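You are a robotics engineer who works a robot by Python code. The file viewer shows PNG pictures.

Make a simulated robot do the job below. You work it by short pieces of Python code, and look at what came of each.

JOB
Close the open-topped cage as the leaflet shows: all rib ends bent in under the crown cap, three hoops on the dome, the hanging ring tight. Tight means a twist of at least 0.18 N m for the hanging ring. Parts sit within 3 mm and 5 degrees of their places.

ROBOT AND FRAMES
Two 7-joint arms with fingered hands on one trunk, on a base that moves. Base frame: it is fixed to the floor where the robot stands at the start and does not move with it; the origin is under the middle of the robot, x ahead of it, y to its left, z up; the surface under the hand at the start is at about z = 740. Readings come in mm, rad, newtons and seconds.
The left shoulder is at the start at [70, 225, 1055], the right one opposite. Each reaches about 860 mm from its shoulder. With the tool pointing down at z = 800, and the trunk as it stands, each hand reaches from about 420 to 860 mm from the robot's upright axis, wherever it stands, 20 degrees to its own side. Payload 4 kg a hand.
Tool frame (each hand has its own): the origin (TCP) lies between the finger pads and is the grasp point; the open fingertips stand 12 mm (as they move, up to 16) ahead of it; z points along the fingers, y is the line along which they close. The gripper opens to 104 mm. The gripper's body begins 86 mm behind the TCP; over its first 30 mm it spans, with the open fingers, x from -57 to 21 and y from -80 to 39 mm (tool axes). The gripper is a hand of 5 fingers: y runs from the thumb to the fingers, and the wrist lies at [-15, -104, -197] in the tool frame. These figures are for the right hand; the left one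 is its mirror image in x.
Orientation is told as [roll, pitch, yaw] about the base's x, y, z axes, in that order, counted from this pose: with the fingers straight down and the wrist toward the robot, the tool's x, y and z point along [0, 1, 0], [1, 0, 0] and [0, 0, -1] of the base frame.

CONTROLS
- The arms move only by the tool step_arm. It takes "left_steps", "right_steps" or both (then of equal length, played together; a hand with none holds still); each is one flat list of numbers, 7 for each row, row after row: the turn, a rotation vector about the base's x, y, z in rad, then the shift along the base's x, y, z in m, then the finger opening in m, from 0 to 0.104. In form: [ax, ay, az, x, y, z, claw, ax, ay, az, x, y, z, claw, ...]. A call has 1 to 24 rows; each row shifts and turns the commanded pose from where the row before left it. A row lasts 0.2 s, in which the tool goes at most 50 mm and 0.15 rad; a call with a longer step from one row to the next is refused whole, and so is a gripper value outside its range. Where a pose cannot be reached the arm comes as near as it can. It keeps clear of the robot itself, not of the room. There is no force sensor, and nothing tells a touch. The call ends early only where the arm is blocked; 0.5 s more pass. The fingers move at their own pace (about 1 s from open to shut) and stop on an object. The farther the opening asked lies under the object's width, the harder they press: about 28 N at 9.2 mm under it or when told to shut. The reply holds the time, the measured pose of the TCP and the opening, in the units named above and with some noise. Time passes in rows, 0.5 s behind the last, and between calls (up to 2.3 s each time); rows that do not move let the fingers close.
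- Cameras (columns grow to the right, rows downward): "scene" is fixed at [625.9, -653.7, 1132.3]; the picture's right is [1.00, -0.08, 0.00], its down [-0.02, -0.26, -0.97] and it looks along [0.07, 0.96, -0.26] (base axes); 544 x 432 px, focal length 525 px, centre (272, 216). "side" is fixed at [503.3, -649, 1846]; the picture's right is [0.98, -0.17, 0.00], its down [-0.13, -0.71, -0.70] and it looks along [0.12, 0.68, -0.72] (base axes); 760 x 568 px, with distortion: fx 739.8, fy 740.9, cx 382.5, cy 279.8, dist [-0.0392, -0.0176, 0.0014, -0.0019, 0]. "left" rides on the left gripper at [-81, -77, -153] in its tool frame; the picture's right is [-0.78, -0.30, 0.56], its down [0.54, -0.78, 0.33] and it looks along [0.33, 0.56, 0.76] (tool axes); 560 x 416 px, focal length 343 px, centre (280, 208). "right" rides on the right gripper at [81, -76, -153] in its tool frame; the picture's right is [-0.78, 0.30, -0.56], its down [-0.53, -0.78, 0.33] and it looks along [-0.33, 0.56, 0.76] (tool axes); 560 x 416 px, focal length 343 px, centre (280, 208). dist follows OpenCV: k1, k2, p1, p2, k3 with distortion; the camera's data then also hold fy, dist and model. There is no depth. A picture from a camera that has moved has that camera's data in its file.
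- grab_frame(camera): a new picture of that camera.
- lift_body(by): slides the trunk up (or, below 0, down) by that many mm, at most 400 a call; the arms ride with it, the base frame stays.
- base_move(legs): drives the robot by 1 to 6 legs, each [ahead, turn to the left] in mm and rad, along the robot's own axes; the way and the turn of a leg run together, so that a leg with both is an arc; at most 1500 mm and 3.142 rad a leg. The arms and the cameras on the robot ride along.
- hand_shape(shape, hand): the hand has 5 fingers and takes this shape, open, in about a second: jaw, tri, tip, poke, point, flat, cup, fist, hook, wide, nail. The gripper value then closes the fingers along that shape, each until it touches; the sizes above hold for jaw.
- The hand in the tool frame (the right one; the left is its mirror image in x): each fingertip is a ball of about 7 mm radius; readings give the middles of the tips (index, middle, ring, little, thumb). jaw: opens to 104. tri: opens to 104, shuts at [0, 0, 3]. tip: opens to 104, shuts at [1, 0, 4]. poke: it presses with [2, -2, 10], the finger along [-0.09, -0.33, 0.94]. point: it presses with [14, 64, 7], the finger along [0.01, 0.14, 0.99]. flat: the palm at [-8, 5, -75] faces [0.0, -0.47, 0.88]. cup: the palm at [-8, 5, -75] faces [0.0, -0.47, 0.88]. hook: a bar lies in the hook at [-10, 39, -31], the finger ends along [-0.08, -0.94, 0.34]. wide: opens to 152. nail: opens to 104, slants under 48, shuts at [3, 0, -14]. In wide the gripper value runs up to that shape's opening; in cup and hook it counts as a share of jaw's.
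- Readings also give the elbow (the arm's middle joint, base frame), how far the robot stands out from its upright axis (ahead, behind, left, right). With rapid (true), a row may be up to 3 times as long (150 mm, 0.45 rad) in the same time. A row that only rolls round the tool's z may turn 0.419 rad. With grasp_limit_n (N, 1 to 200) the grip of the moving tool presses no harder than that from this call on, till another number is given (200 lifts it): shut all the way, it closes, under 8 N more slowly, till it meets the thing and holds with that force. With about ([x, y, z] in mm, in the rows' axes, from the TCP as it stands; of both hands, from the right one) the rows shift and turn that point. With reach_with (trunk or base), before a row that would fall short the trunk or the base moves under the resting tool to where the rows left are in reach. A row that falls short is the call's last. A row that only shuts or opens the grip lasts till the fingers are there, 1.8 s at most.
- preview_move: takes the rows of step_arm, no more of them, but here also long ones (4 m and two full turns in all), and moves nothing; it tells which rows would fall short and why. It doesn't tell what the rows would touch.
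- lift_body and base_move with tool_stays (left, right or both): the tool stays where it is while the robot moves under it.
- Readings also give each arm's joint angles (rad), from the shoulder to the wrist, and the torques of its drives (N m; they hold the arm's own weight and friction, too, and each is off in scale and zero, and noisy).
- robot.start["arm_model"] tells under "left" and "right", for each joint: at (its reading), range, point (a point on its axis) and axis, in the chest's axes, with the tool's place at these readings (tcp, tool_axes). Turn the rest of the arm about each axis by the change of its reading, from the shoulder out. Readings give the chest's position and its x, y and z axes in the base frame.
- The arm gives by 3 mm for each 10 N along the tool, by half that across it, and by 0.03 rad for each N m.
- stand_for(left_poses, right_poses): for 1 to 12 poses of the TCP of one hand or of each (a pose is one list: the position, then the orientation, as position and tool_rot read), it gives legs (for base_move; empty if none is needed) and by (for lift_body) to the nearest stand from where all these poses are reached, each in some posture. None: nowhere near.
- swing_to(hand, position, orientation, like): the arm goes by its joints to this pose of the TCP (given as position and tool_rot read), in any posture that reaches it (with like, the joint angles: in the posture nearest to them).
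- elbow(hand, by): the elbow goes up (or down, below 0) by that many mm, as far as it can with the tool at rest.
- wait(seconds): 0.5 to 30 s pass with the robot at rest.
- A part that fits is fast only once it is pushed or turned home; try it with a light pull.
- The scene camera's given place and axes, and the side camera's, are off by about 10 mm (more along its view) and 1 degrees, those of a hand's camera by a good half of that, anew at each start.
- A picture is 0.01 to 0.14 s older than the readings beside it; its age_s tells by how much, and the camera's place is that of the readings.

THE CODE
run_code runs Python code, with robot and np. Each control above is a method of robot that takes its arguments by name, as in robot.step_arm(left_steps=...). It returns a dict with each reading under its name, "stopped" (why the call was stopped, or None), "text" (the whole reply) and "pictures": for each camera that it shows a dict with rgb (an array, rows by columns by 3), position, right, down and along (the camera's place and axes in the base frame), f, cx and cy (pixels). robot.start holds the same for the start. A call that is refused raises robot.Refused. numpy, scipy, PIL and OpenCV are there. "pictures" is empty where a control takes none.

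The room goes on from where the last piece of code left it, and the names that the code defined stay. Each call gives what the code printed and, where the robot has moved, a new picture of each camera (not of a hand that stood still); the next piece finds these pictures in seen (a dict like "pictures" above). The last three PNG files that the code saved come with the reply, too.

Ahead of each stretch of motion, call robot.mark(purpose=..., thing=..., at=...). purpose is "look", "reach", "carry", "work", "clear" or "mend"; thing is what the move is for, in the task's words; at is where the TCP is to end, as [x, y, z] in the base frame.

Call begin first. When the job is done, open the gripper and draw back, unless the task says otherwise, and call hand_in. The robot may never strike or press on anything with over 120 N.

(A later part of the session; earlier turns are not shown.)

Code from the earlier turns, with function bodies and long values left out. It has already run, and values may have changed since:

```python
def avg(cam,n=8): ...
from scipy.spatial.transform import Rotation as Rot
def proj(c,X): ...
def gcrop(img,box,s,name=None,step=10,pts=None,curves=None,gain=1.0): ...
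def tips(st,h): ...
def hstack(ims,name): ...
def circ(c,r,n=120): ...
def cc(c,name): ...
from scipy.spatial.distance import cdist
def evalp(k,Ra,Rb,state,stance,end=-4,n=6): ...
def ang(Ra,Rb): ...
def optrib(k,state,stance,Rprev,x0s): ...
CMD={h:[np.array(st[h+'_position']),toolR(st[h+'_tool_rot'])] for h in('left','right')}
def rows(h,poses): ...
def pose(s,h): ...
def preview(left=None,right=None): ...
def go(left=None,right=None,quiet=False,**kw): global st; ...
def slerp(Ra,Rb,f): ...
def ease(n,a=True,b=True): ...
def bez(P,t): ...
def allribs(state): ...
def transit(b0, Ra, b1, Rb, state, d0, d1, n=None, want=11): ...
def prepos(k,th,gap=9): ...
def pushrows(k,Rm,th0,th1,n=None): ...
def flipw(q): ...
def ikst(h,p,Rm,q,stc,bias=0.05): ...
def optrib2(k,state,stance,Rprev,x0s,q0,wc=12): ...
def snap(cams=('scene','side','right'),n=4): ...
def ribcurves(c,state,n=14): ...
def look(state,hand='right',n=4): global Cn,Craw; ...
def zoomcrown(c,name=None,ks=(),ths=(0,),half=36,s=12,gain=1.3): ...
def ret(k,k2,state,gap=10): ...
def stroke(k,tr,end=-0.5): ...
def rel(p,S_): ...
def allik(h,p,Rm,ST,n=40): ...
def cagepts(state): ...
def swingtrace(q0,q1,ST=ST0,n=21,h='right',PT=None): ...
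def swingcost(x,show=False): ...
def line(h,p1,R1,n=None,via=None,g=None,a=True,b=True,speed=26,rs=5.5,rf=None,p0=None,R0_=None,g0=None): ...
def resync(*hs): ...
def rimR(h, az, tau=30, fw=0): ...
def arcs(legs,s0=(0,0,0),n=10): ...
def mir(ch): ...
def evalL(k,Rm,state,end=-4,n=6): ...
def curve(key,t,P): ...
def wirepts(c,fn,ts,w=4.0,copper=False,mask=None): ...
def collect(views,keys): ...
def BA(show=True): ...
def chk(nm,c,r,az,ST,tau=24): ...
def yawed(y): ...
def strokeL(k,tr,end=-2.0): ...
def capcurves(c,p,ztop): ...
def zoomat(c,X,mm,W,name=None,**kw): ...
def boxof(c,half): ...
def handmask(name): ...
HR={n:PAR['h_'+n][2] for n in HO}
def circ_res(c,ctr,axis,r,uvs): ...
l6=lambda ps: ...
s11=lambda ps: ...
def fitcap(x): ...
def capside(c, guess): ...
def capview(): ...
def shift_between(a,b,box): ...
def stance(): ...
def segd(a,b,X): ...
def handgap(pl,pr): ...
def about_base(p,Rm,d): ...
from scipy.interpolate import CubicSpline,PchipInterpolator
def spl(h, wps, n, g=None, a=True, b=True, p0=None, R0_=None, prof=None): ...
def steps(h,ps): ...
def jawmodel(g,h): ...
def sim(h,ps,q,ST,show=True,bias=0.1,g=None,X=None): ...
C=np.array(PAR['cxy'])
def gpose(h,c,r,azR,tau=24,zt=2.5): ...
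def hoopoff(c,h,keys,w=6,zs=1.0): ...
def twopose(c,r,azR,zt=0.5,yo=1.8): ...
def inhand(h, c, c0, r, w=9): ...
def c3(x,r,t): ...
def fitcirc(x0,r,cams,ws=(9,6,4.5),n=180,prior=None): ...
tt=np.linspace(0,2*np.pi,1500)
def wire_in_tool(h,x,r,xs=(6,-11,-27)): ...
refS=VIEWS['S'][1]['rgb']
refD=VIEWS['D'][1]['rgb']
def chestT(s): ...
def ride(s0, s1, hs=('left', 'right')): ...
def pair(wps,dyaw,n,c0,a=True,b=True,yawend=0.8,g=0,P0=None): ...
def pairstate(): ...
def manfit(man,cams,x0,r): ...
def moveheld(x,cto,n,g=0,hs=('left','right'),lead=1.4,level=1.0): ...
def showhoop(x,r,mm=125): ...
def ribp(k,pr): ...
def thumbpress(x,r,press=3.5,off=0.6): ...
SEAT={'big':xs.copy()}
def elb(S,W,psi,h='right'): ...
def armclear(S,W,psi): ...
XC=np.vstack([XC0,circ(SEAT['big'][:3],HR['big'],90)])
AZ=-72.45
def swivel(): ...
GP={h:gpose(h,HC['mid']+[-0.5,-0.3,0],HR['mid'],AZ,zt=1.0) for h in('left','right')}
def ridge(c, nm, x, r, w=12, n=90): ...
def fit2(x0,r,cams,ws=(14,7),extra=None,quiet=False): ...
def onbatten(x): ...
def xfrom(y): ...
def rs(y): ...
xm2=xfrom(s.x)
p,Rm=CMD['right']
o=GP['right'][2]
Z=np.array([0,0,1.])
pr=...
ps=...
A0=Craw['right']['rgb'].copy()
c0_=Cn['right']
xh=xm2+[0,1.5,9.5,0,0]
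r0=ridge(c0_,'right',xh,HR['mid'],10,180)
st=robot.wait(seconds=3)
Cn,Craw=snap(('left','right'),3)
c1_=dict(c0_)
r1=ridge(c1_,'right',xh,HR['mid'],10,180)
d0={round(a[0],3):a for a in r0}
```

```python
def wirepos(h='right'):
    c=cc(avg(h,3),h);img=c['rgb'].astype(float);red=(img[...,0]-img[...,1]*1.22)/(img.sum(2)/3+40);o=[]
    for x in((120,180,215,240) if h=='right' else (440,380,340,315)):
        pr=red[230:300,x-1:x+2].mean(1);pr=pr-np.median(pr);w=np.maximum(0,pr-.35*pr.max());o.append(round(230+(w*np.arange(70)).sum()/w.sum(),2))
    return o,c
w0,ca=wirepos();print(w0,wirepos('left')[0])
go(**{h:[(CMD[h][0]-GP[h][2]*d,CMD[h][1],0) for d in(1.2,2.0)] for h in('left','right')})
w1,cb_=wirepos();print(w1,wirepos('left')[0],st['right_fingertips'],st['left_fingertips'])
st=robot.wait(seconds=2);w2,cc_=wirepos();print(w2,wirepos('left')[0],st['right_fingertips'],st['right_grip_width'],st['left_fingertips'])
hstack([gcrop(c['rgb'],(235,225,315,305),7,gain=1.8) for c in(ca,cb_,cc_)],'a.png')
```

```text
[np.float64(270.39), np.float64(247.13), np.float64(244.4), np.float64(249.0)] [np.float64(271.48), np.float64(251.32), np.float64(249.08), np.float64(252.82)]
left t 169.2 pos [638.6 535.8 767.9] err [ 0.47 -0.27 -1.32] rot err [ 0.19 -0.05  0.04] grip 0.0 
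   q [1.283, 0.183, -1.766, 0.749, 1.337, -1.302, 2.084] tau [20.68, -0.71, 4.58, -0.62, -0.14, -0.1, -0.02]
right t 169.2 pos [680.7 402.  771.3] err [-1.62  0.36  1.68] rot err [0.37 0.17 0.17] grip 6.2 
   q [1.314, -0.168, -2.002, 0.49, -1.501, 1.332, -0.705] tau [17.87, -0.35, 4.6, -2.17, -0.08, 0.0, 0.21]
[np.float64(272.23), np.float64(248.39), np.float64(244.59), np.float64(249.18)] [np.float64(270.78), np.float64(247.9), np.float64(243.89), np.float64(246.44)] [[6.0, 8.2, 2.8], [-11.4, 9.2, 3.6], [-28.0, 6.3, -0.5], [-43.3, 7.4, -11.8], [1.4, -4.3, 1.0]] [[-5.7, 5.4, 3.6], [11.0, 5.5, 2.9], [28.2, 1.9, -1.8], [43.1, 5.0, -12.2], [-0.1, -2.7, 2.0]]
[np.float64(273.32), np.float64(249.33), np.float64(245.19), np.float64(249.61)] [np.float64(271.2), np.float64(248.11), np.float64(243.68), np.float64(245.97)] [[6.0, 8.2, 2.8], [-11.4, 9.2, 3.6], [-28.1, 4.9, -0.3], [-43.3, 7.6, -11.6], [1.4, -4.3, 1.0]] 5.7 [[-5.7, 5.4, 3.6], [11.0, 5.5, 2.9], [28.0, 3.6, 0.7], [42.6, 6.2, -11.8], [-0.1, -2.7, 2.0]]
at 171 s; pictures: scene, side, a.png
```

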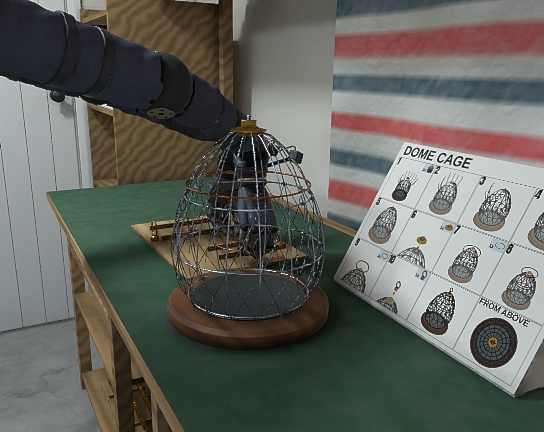

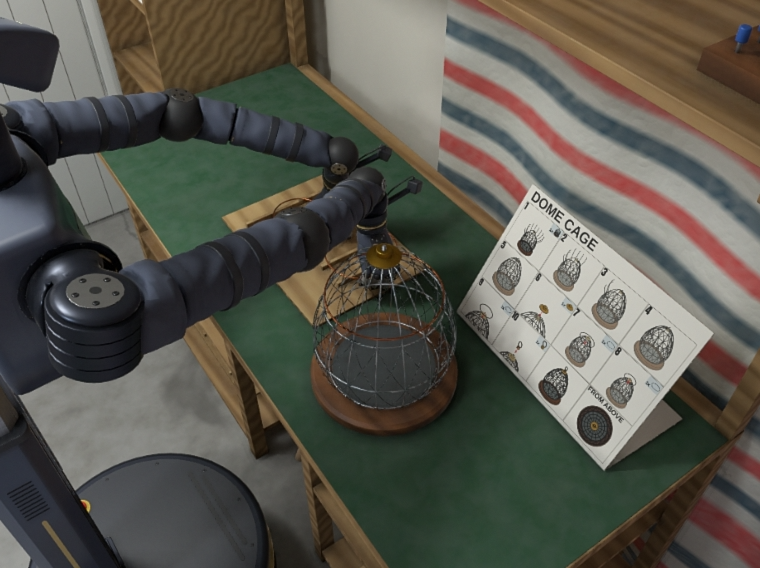

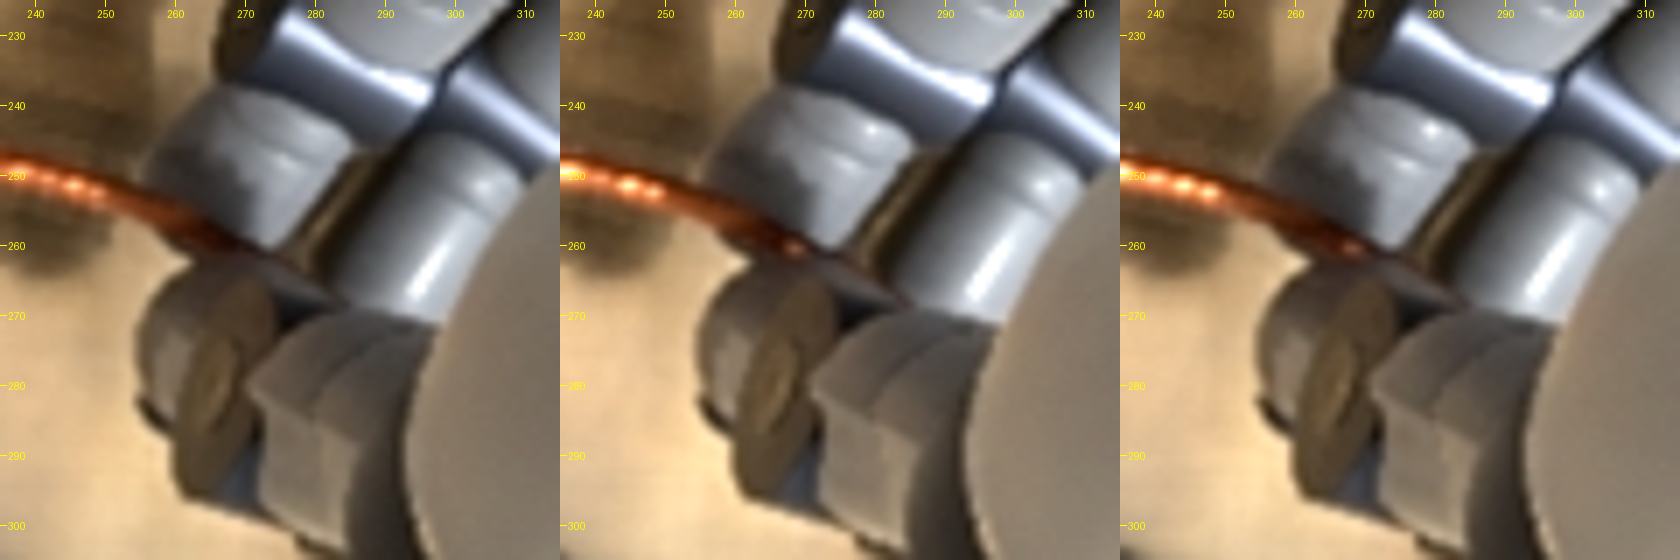

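```python
STn=stance();qL=np.array(st['left_joint angles']);qR=np.array(st['right_joint angles'])
c0,az0=pairstate();print(c0,az0);oL=GP['left'][2]
P0={h:[CMD[h][0]-GP[h][2]*0.5,CMD[h][1]] for h in CMD}
e=np.r_[C,0]-oL*3.2
ps=pair([(658,466,900),(656,425,1030),(654,330,1100),(652.8,225,1108),(e[0],e[1]+6,1078),(e[0],e[1],1028)],AZ-az0,24,c0,P0=P0)
print(steps('left',ps['left']),steps('right',ps['right']))
sim('left',ps['left'],qL,STn,False);sim('right',ps['right'],qR,STn,False)
hc=[round(cdist(circ((a[0]+b[0])/2,HR['mid']),XC).min()) for a,b in zip(ps['left'],ps['right'])];print(hc)
pv=preview(**ps);print(pv)
```

```text
[660.22 468.86 769.42] -71.8059135134473
(np.float64(34.62885681490384), np.float64(0.0008010129437042418)) (np.float64(34.65778924143609), np.float64(0.0008010129437042383))
left maxerr 0 min margin 0.18 hand [204, 208, 213, 219, 226, 228, 228, 227, 227, 227, 219, 208, 194, 177, 158, 138, 117, 95, 73, 50, 32, 19, 9, 4] arm 140 q end [ 1.89 -0.22 -1.89  1.11  1.92 -1.59  2.65] elb [ 389.  415. 1298.]
right maxerr 0 min margin 0.25 hand [33, 33, 38, 37, 42, 51, 55, 62, 68, 76, 79, 78, 73, 64, 53, 40, 31, 33, 38, 39, 34, 24, 15, 9] arm 25 q end [ 2.04  0.93 -2.02  1.88 -1.44  1.62 -0.53] elb [ 562. -184. 1291.]
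[128, 120, 112, 105, 102, 103, 102, 104, 108, 106, 106, 101, 93, 84, 70, 56, 44, 46, 53, 55, 49, 34, 24, 17]
every row is in reach
at 171 s; pictures: scene, side
```

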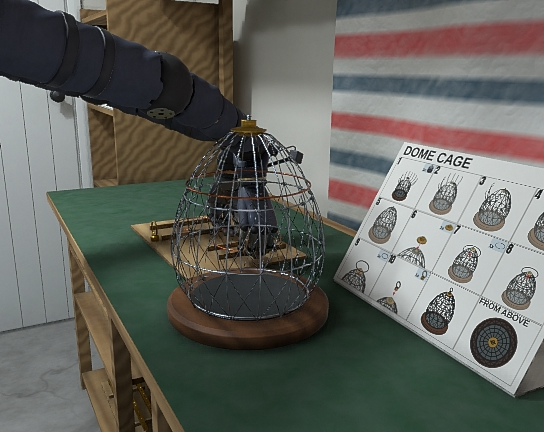

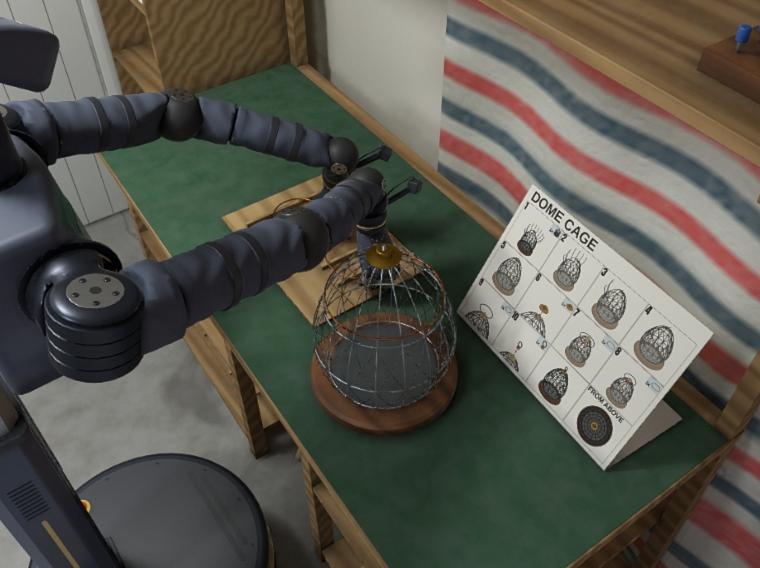

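```python
ps=pair([(658,466,900),(656,425,1030),(654,330,1100),(652.8,225,1108),(e[0],e[1]+6,1080),(e[0],e[1],1031)],AZ-az0,24,c0,P0=P0)
go(**ps);print(st['right_fingertips'],st['left_fingertips'])
Cn,Craw=snap(('left','right','scene','side'),4)
cm=(pose(st,'left')[0]+pose(st,'right')[0])/2+oL*3.2;print(cm)
_ridge=ridge
def ridge(*a,**k):
    o=_ridge(*a,**k);return o[np.isfinite(o).all(1)]
xm=fit2(np.r_[cm,0,0.03],HR['mid'],Cn,ws=(14,7,5));print([wire_in_tool(h,xm,HR['mid']) for h in('right','left')])
showhoop(xm,HR['mid'],105)
```

```text
left t 176.5 pos [ 630.4  233.3 1031. ] err [-1.07  0.13  0.2 ] rot err [ 0.41  0.01 -0.23] grip 0.0 
   q [1.772, -0.19, -1.679, 1.108, 1.705, -1.738, 2.679] tau [18.54, 0.81, 6.16, -2.25, -0.01, -0.42, -0.01]
right t 176.5 pos [ 673.1   98.1 1032.7] err [-0.75 -1.1   1.5 ] rot err [0.39 0.5  0.49] grip 2.8 
   q [1.957, 0.958, -1.89, 1.874, -1.47, 1.696, -0.543] tau [12.46, -1.85, 9.09, -1.72, 0.01, 0.22, 0.26]
[[5.1, 5.8, 4.5], [-10.5, 8.3, 2.8], [-27.5, 4.0, 0.0], [-42.7, 6.4, -12.0], [1.2, -4.2, 2.4]] [[-5.7, 5.4, 3.6], [11.0, 5.5, 2.9], [28.0, 3.6, 0.7], [43.1, 2.5, -12.6], [-0.1, -2.7, 2.0]]
[ 650.79  168.75 1031.85]
fit [ 653.   169.1 1036.3] [ 4.62 -2.95] [('left', 48), ('right', 51), ('scene', 94), ('side', 41)] rms 1.36
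[[[5.9, 2.3, -0.2], [-11.0, 1.8, 1.4], [-27.0, -2.0, 4.3]], [[-5.9, 3.2, -12.5], [10.9, 2.5, -10.9], [27.0, -1.3, -7.6]]]
box (181, 68, 317, 204) scale 7
box (317, 193, 451, 327) scale 7
at 176 s; pictures: scene, right, left, side, a.png, b.png
```

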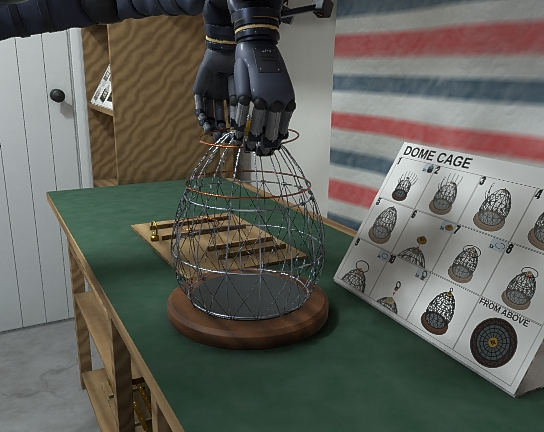

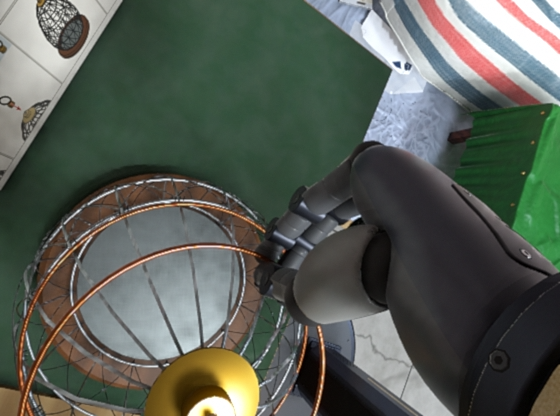

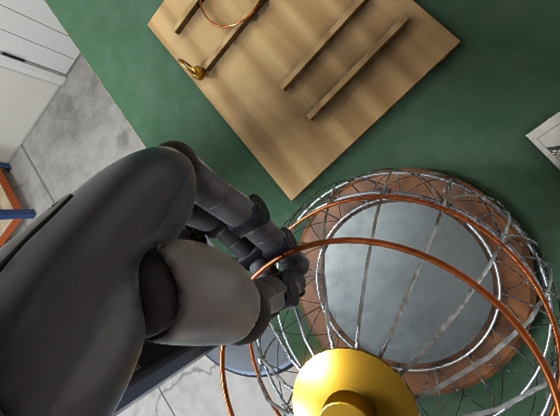

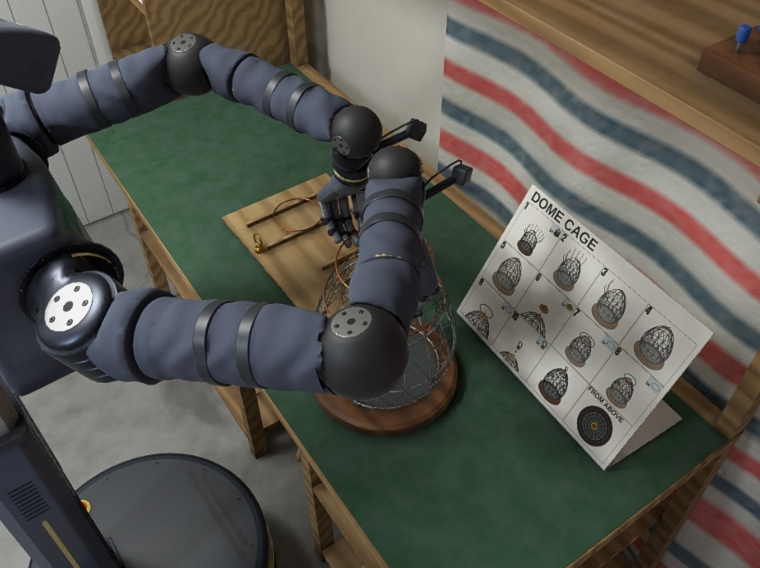

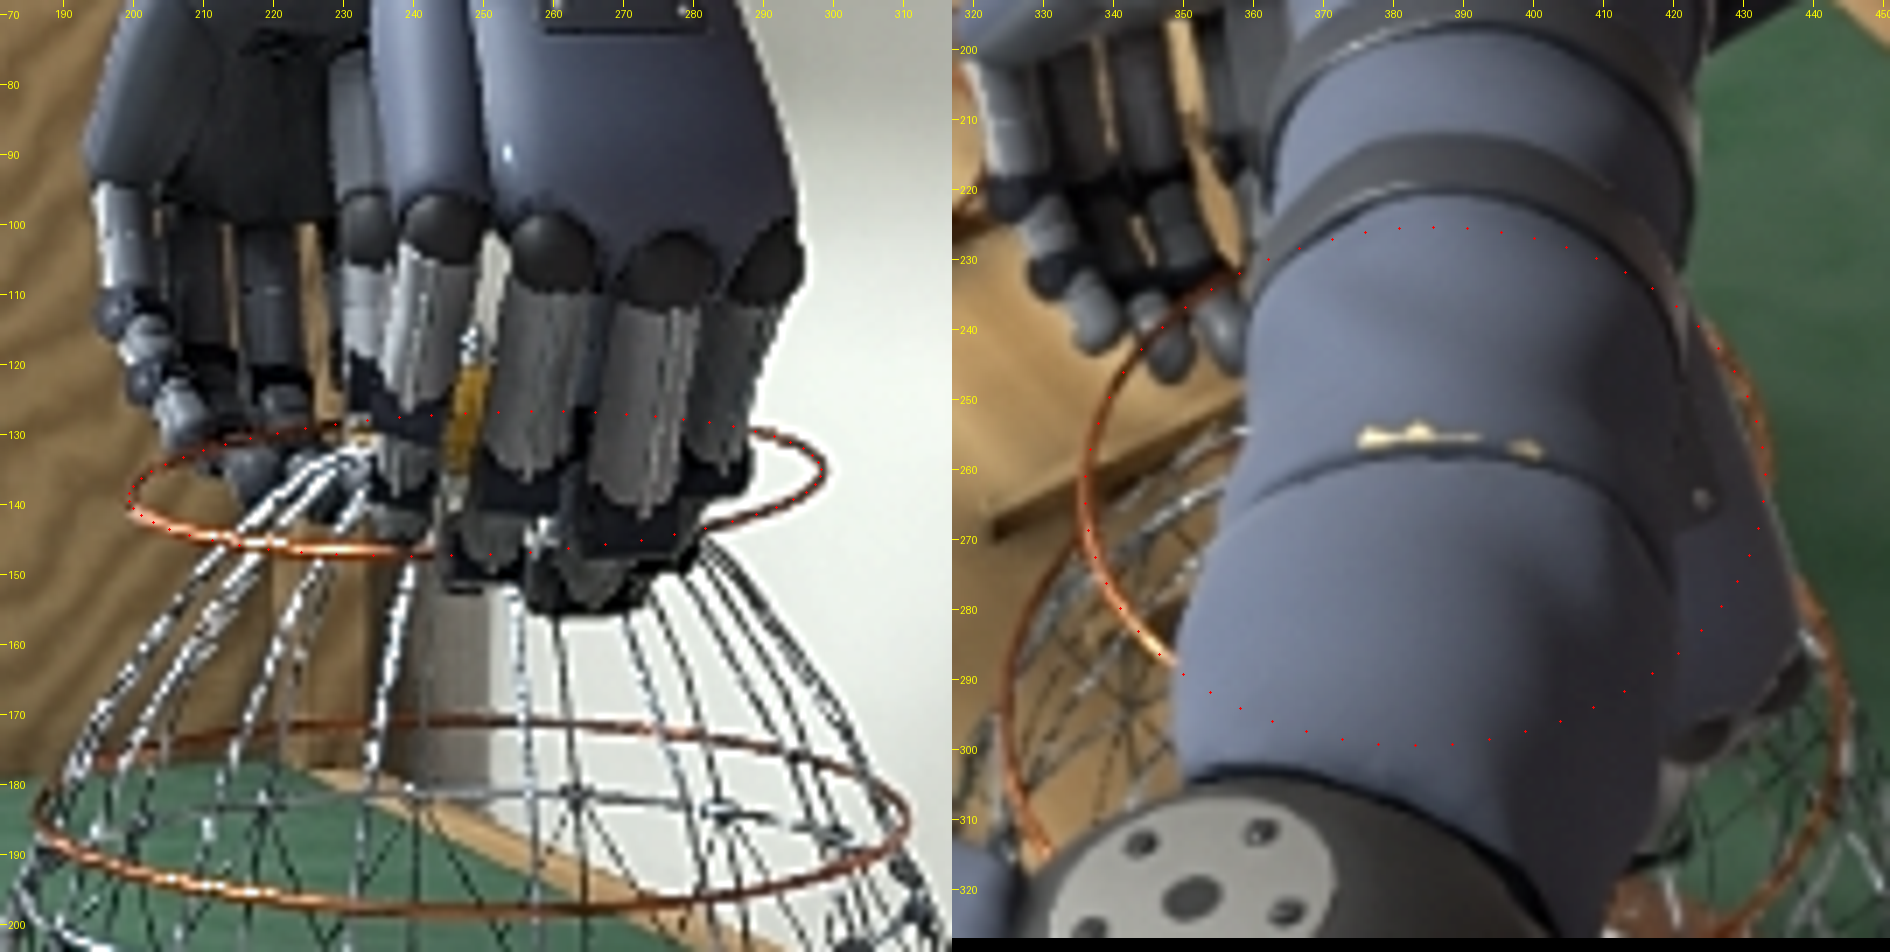

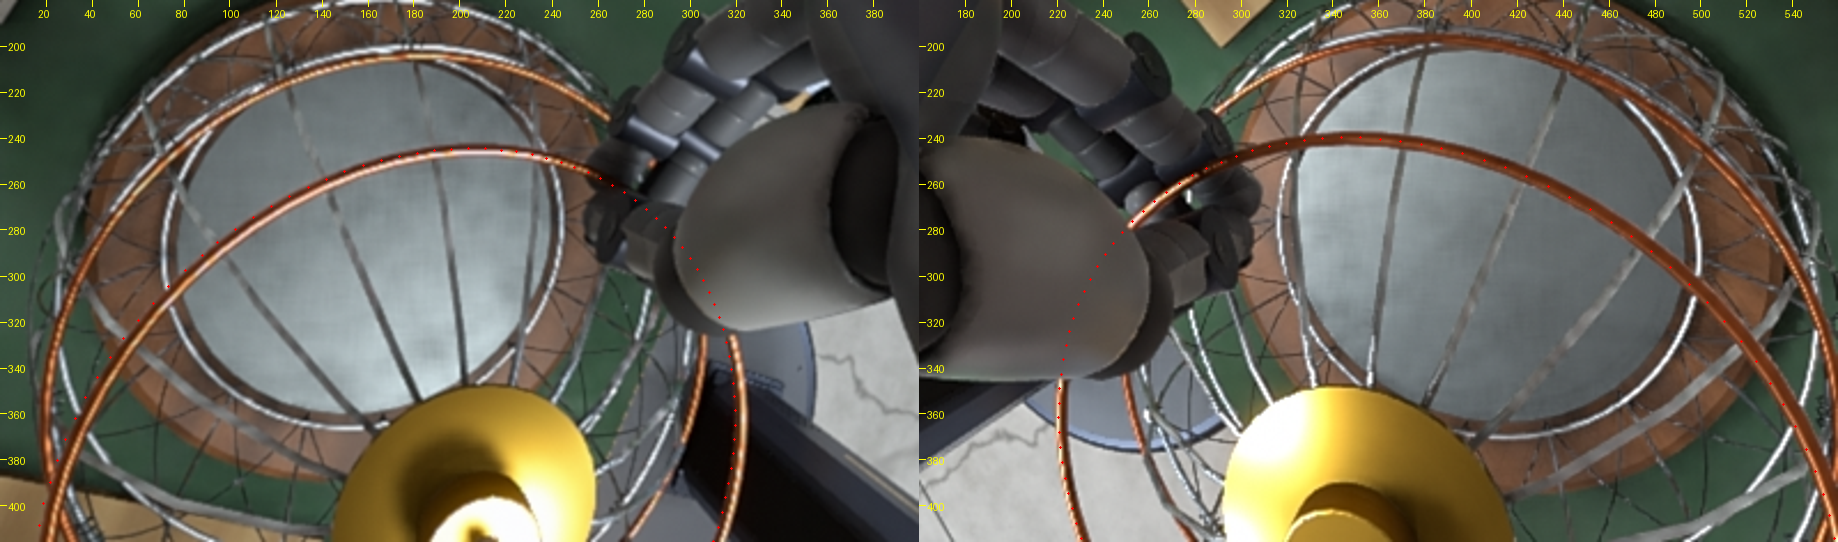

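```python
xm_=xm-[0.5,0,0,0,0]
def wirept(h,x,r):
    p,Rm=pose(st,h);W=c3(x,r,np.linspace(0,2*np.pi,3600));T=(W-p)@Rm;m=np.linalg.norm(T,axis=1)<r*.9;return W[m][np.abs(T[m][:,0]).argmin()]
wR,wL=wirept('right',xm_,HR['mid']),wirept('left',xm_,HR['mid']);print(wR,wL)
def azof(w,c):return np.degrees(np.arctan2(w[1]-c[1],w[0]-c[0]))
aR,aL=azof(wR,xm_),azof(wL,xm_);print(aR,aL)
rot=-70.3-aR;eo=lambda a:np.array([np.cos(np.radians(a)),np.sin(np.radians(a)),0])
tR=np.r_[C,1003]+eo(aR+rot)*HR['mid'];tL=np.r_[C,1032]+eo(aL+rot)*(HR['mid']-2.7)
roll=-(np.array([xm[3],xm[4],0])@eo(aL));print(rot,np.degrees(roll),tR,tL)
ps={}
for h,w,t in(('right',wR,tR),('left',wL,tL)):
    ps[h]=[]
    for f in ease(6):
        u=min(1,f*1.5);Rz=Rot.from_euler('z',rot*u,degrees=True).as_matrix()@Rot.from_rotvec(eo(aL)*roll*u).as_matrix()
        ps[h].append((w+(t-w)*f+Rz@(CMD[h][0]-w),Rz@CMD[h][1],0))
print(preview(**ps))
go(**ps);print(st['right_fingertips'],st['left_fingertips'])
Cn,Craw=snap(('left','right','scene','side'),4)
x0=np.r_[(tR+tL)/2,(np.cross(eo(aL+rot),[0,0,1])*np.arcsin(29/152))[:2]]
xm=fit2(x0,HR['mid'],Cn,ws=(12,7,5));print([wire_in_tool(h,xm,HR['mid']) for h in('right','left')],wirept('right',xm,HR['mid']),wirept('left',xm,HR['mid']))
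showhoop(xm,HR['mid'],105)
```

```text
[ 673.75   96.1  1031.46] [ 628.1   241.03 1040.82]
-73.79020949883528 108.75846463333656
3.4902094988352843 4.283000417716417 [ 677.36   97.55 1003.  ] [ 623.89  237.21 1032.  ]
every row is in reach
left t 178.2 pos [ 627.3  231.8 1024.4] err [0.26 2.53 2.45] rot err [ 0.1  -0.23 -0.01] grip 0.0 
   q [1.738, -0.213, -1.669, 1.031, 1.745, -1.775, 2.69] tau [15.95, -0.74, 5.59, 0.36, 0.73, -0.03, -0.07]
right t 178.2 pos [ 676.   101.3 1004.2] err [-1.25  0.66  1.54] rot err [0.44 0.28 0.16] grip 2.9 
   q [1.89, 0.923, -1.906, 1.808, -1.471, 1.676, -0.635] tau [12.04, -1.5, 8.84, -1.67, -0.12, 0.03, 0.23]
[[6.0, 6.0, 3.3], [-10.5, 8.3, 2.8], [-27.1, 2.7, -0.2], [-42.7, 6.4, -12.0], [1.9, -5.0, 2.5]] [[-5.5, 6.2, 4.2], [10.9, 4.6, 3.3], [28.0, 3.6, 0.7], [44.1, 6.5, -11.8], [-1.9, -3.7, 1.8]]
fit [ 656.7  169.7 1018.9] [10.42  3.63] [('left', 50), ('right', 51), ('scene', 103), ('side', 26)] rms 1.15
[[[5.9, 3.3, -2.1], [-11.0, 2.0, -0.4], [-27.0, -2.8, 2.0]], [[-5.9, 1.8, -11.2], [11.0, 0.9, -9.1], [27.0, -3.0, -4.8]]] [ 677.28   97.84 1004.32] [ 625.75  237.72 1033.39]
box (183, 79, 319, 215) scale 7
box (319, 201, 453, 335) scale 7
at 178 s; pictures: scene, right, left, side, a.png, b.png
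```

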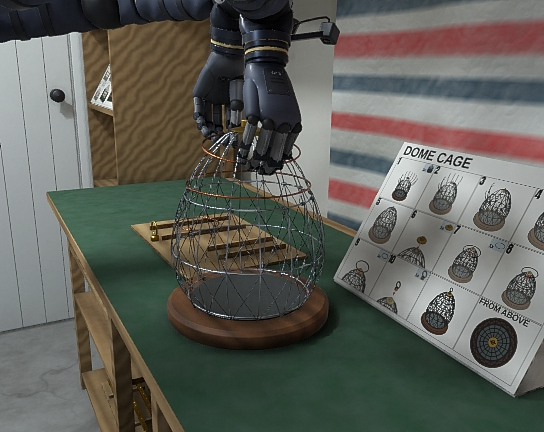

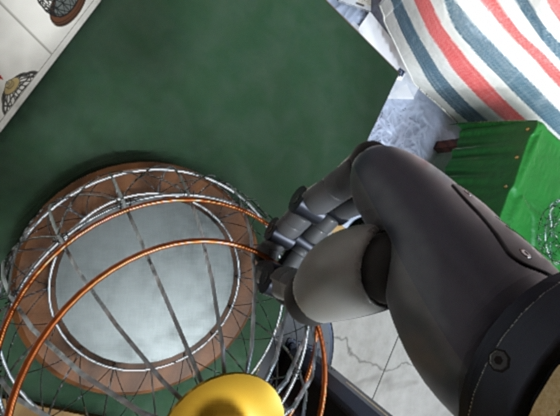

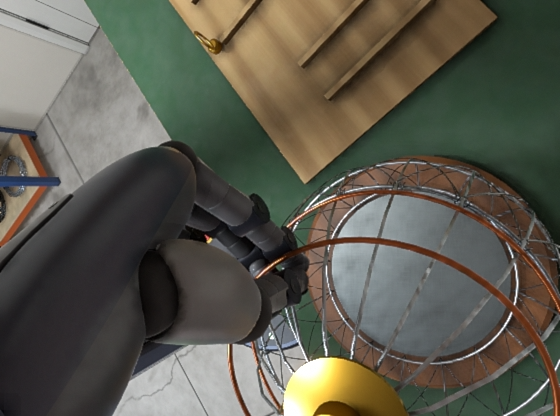

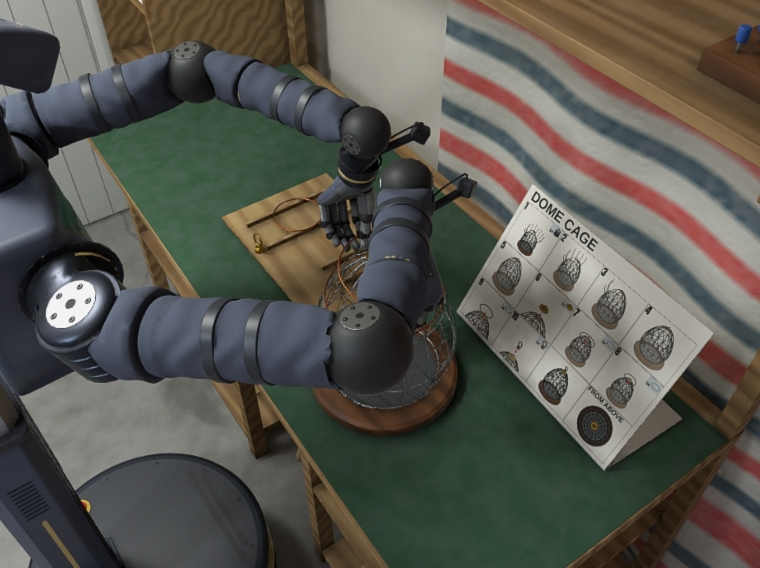

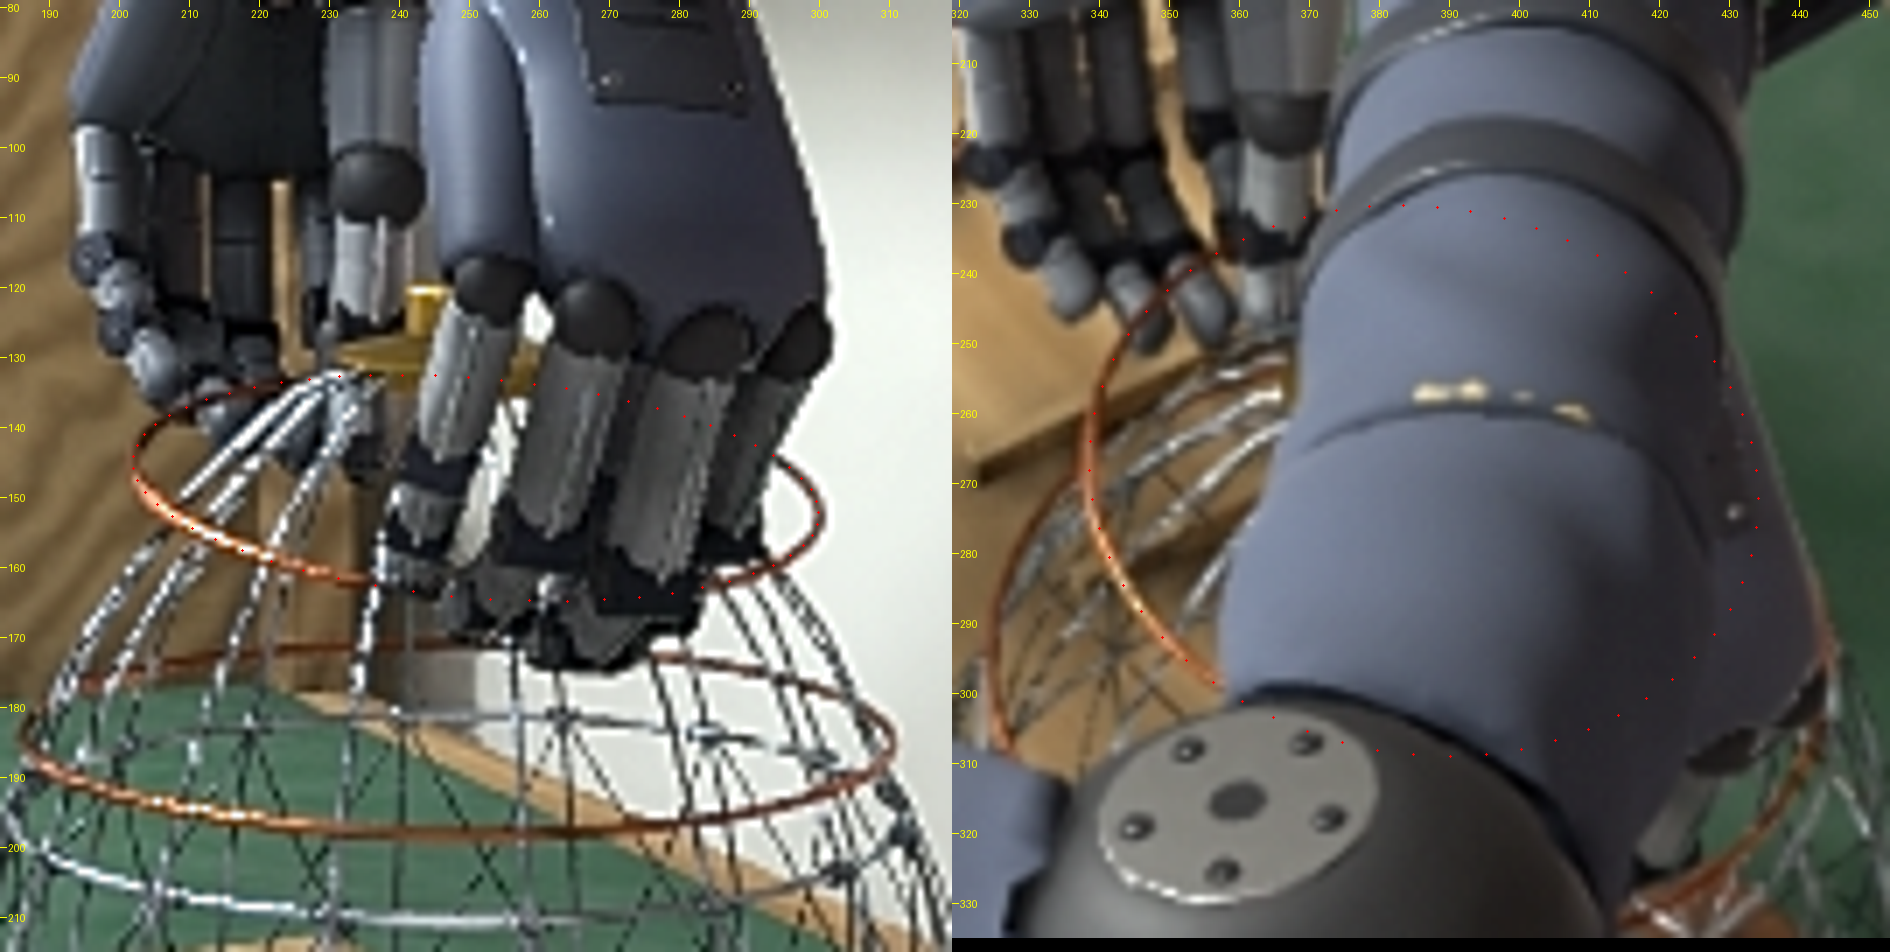

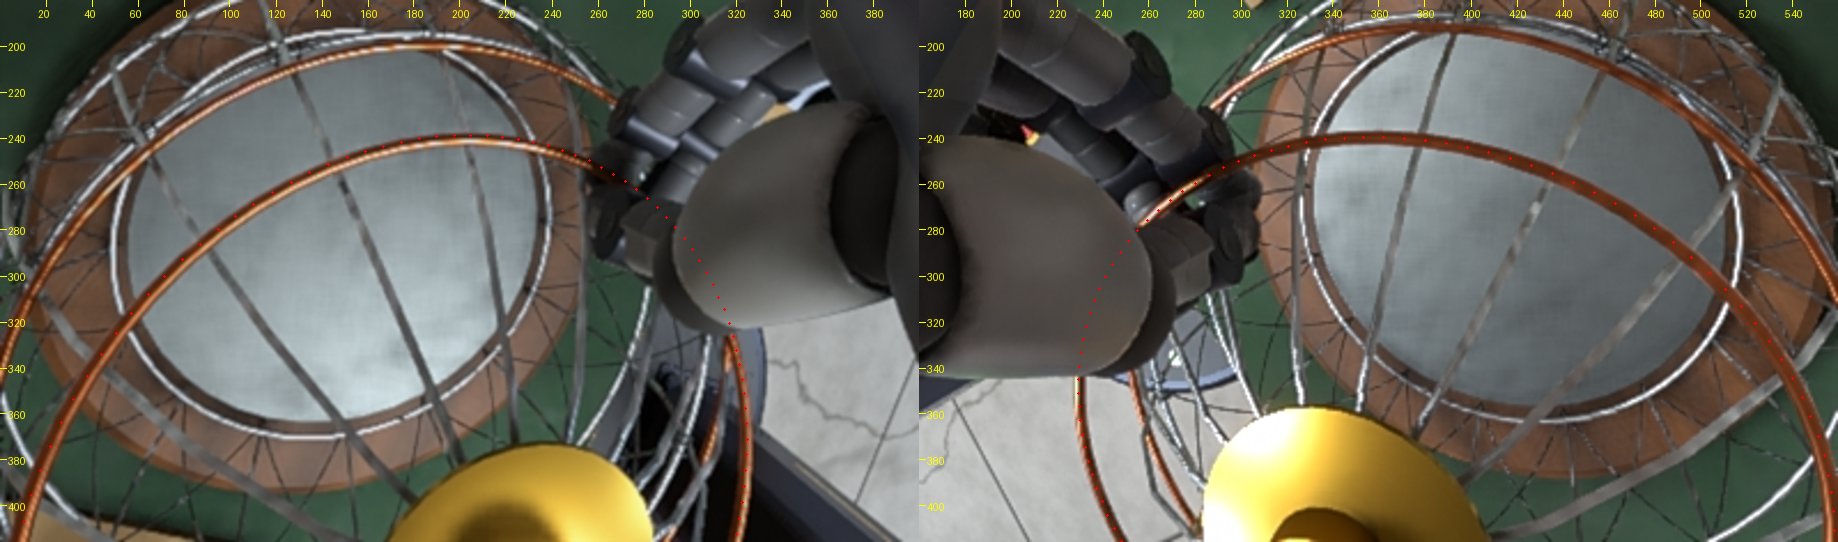

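```python
xm_=xm-[0.5,0,0,0,0];wR=wirept('right',xm_,HR['mid']);wL=wirept('left',xm_,HR['mid'])
yaw=azof(np.r_[C,0],wR)-azof(xm_,wR);print(yaw,np.linalg.norm(wR[:2]-C))
ps={'left':[],'right':[]}
for f in(.3,.75,1):
    Rz=Rot.from_euler('z',yaw*f,degrees=True).as_matrix()
    ps['left'].append((wR+Rz@(CMD['left'][0]-wR)+np.array([0,0,7.5])*min(1,f*2),Rz@CMD['left'][1],0))
    ps['right'].append((wR+Rz@(CMD['right'][0]-wR)+np.array([0,0,-1.5])*f,Rz@CMD['right'][1],0))
pL,RL,_=ps['left'][-1];oo=np.r_[RL[:2,1],0];oo/=np.linalg.norm(oo)
for d,dz,g in((2.5,0,6.4),(6,0,6.4),(9,-1,13),(12,-2,13),(14,-2,20),(15,-2,20)):
    ps['left'].append((pL+oo*d+[0,0,dz],RL,g));ps['right'].append(ps['right'][2])
go(**ps);print(st['right_fingertips'],st['left_fingertips'])
Cn,Craw=snap(('left','right','scene','side'),4)
xm=fit2(np.r_[C,1001,0,0],HR['mid'],Cn,ws=(12,7,5));print([wire_in_tool(h,xm,HR['mid']) for h in('right','left')],wirept('right',xm,HR['mid']),wirept('left',xm,HR['mid']))
showhoop(xm,HR['mid'],105)
```

```text
3.338179199013865 75.70412703650605
left t 180.5 pos [ 613.7  239.9 1029.2] err [0.72 0.25 1.75] rot err [ 0.22 -0.06 -0.24] grip 22.5 
   q [1.745, -0.154, -1.651, 1.131, 1.763, -1.787, 2.787] tau [17.63, 0.61, 5.9, -1.18, 0.24, -0.27, -0.04]
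right t 180.5 pos [ 676.    99.8 1003.4] err [-1.09 -0.84  2.24] rot err [ 0.33  0.38 -0.15] grip 3.3 
   q [1.885, 0.923, -1.904, 1.81, -1.484, 1.672, -0.688] tau [12.74, -0.89, 8.95, -1.37, -0.1, 0.1, 0.21]
[[6.0, 6.0, 3.3], [-11.8, 8.4, 2.8], [-27.1, 2.7, -0.2], [-43.3, 5.3, -11.9], [1.2, -3.9, 1.0]] [[-5.4, 16.7, 4.2], [11.3, 16.7, 3.5], [27.7, 16.8, -0.4], [43.3, 20.8, -11.4], [-0.8, -23.5, 2.8]]
fit [ 655.2  167.7 1005.2] [-2.15  4.06] [('left', 55), ('right', 55), ('scene', 67), ('side', 35)] rms 1.52
[[[6.0, 3.8, -5.0], [-11.0, 1.7, -4.0], [-27.0, -3.9, -1.5]], [[-5.9, 3.4, 24.4], [11.0, 0.5, 25.5], [27.0, -5.8, 28.1]]] [ 678.27   95.18 1006.33] [ 615.09  232.43 1005.67]
box (182, 88, 318, 224) scale 7
box (319, 209, 451, 341) scale 7
at 180 s; pictures: scene, right, left, side, a.png, b.png
```

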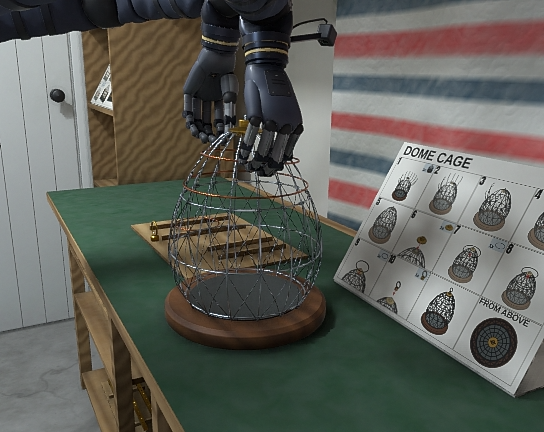

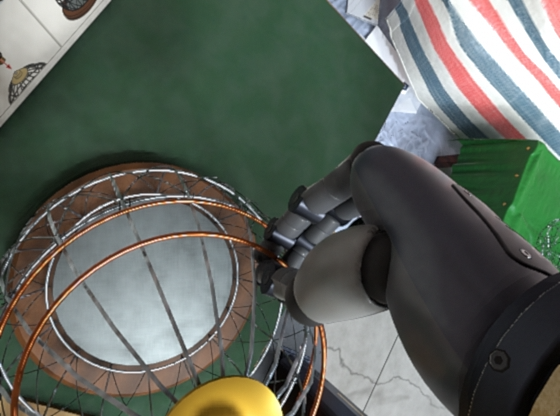

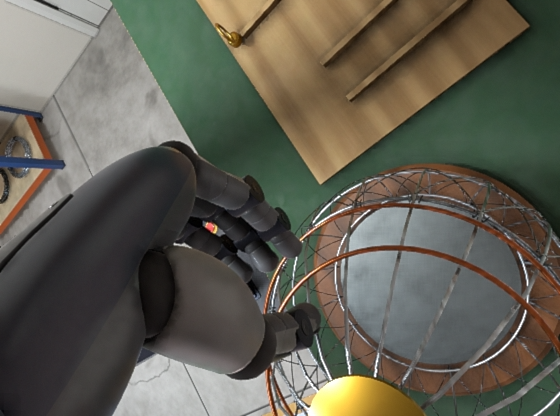

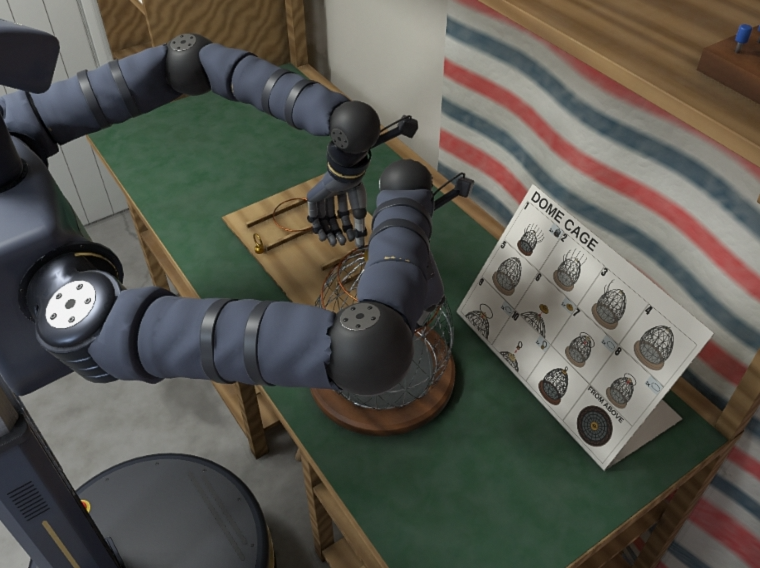

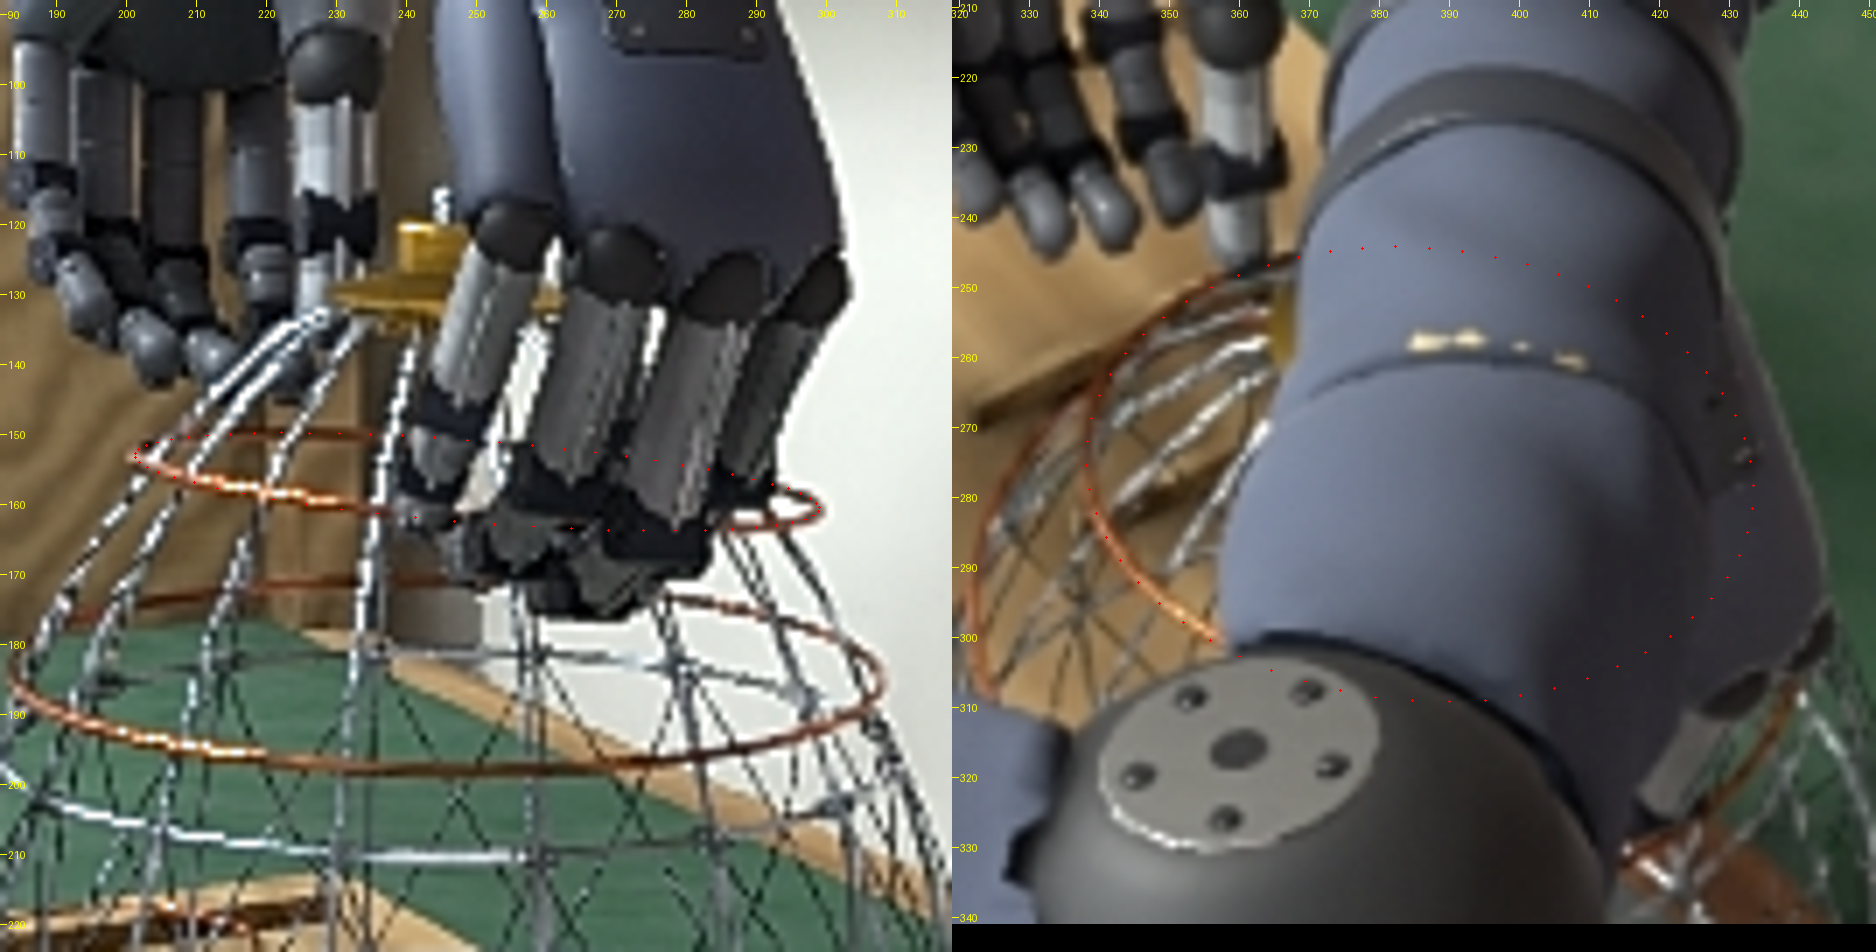

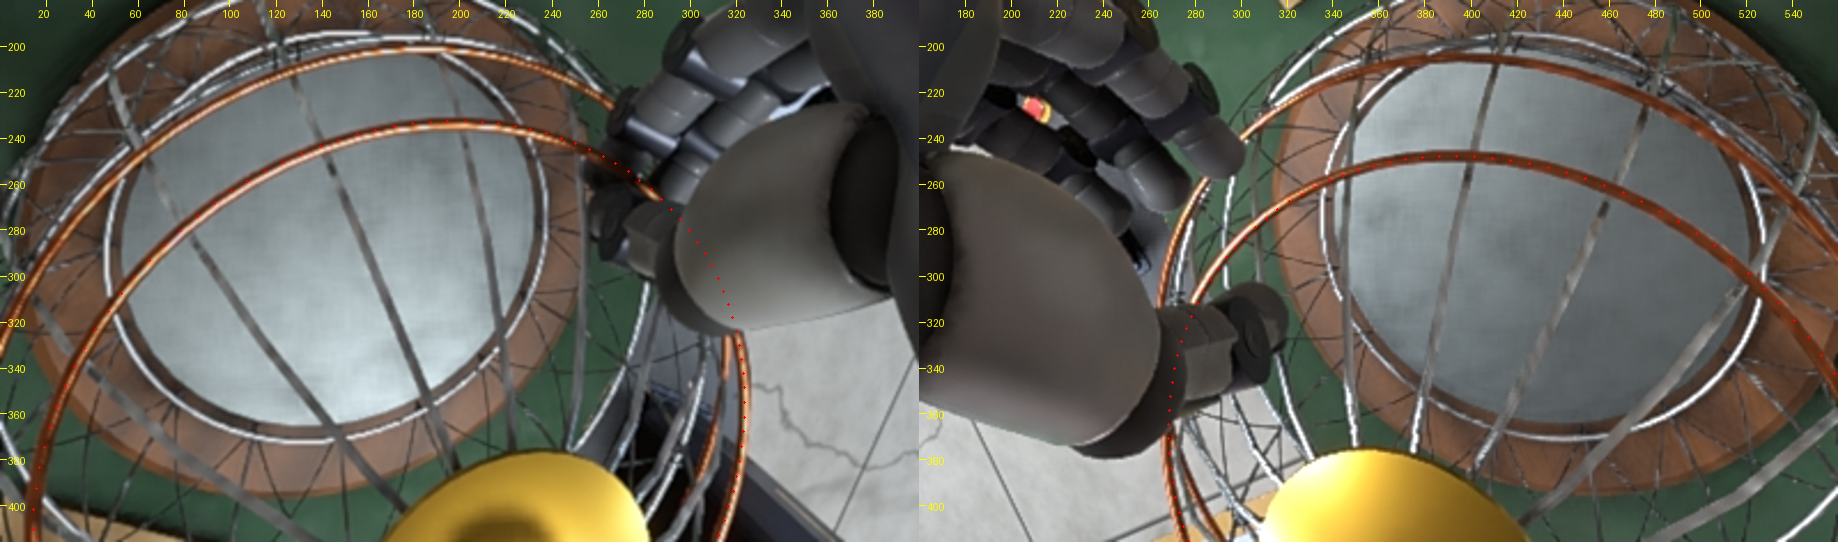

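```python
xb=fit2(np.r_[648,169,962.6,0,0],HR['big'],Cn,ws=(9,6,5))
xbs=fit2(xb,HR['big'],{k:Cn[k] for k in('scene','side')},ws=(5,4))
print('before',SEAT['big'][:3])
prof=np.array([(100.9,945),(97.4,955),(93.4,965),(89.6,974),(74.2,998.5),(56.5,1019.5),(39,1035)])
pf=CubicSpline(np.arange(len(prof)),prof)(np.linspace(0,len(prof)-1,16))
def ribs(c2,ph,pr=pf):
    return [np.stack([c2[0]+pr[:,0]*np.cos(a),c2[1]+pr[:,0]*np.sin(a),pr[:,1]],1) for a in np.radians(ph+22.5*np.arange(16))]
def showribs(c2,ph,name='b.png'):
    hstack([gcrop(Cn[h]['rgb'],(0,140,400,416) if h=='right' else (200,140,560,416),2.4,None,step=20,curves=[proj(Cn[h],r) for r in ribs(c2,ph)]) for h in('right','left')],name)
showribs(xb[:2],9.3)
print([shift_between(refS,Cn['scene']['rgb'],b) for b in[(180,315,330,350),(420,160,530,300)]],[shift_between(refD,Cn['side']['rgb'],b) for b in[(400,405,450,435),(540,230,680,400)]])
```

```text
fit [648.3 168.2 962.8] [0.57 0.55] [('left', 49), ('right', 46), ('scene', 132), ('side', 46)] rms 1.49
fit [648.7 171.2 962.1] [0.67 0.56] [('scene', 134), ('side', 49)] rms 1.85
before [652.98 169.1  962.52]
[array([-1.66,  0.01], dtype=float32), array([ 0.01, -0.  ], dtype=float32)] [array([-0.77, -0.55], dtype=float32), array([ 0.03, -0.02], dtype=float32)]
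at 180 s; pictures: b.png
```

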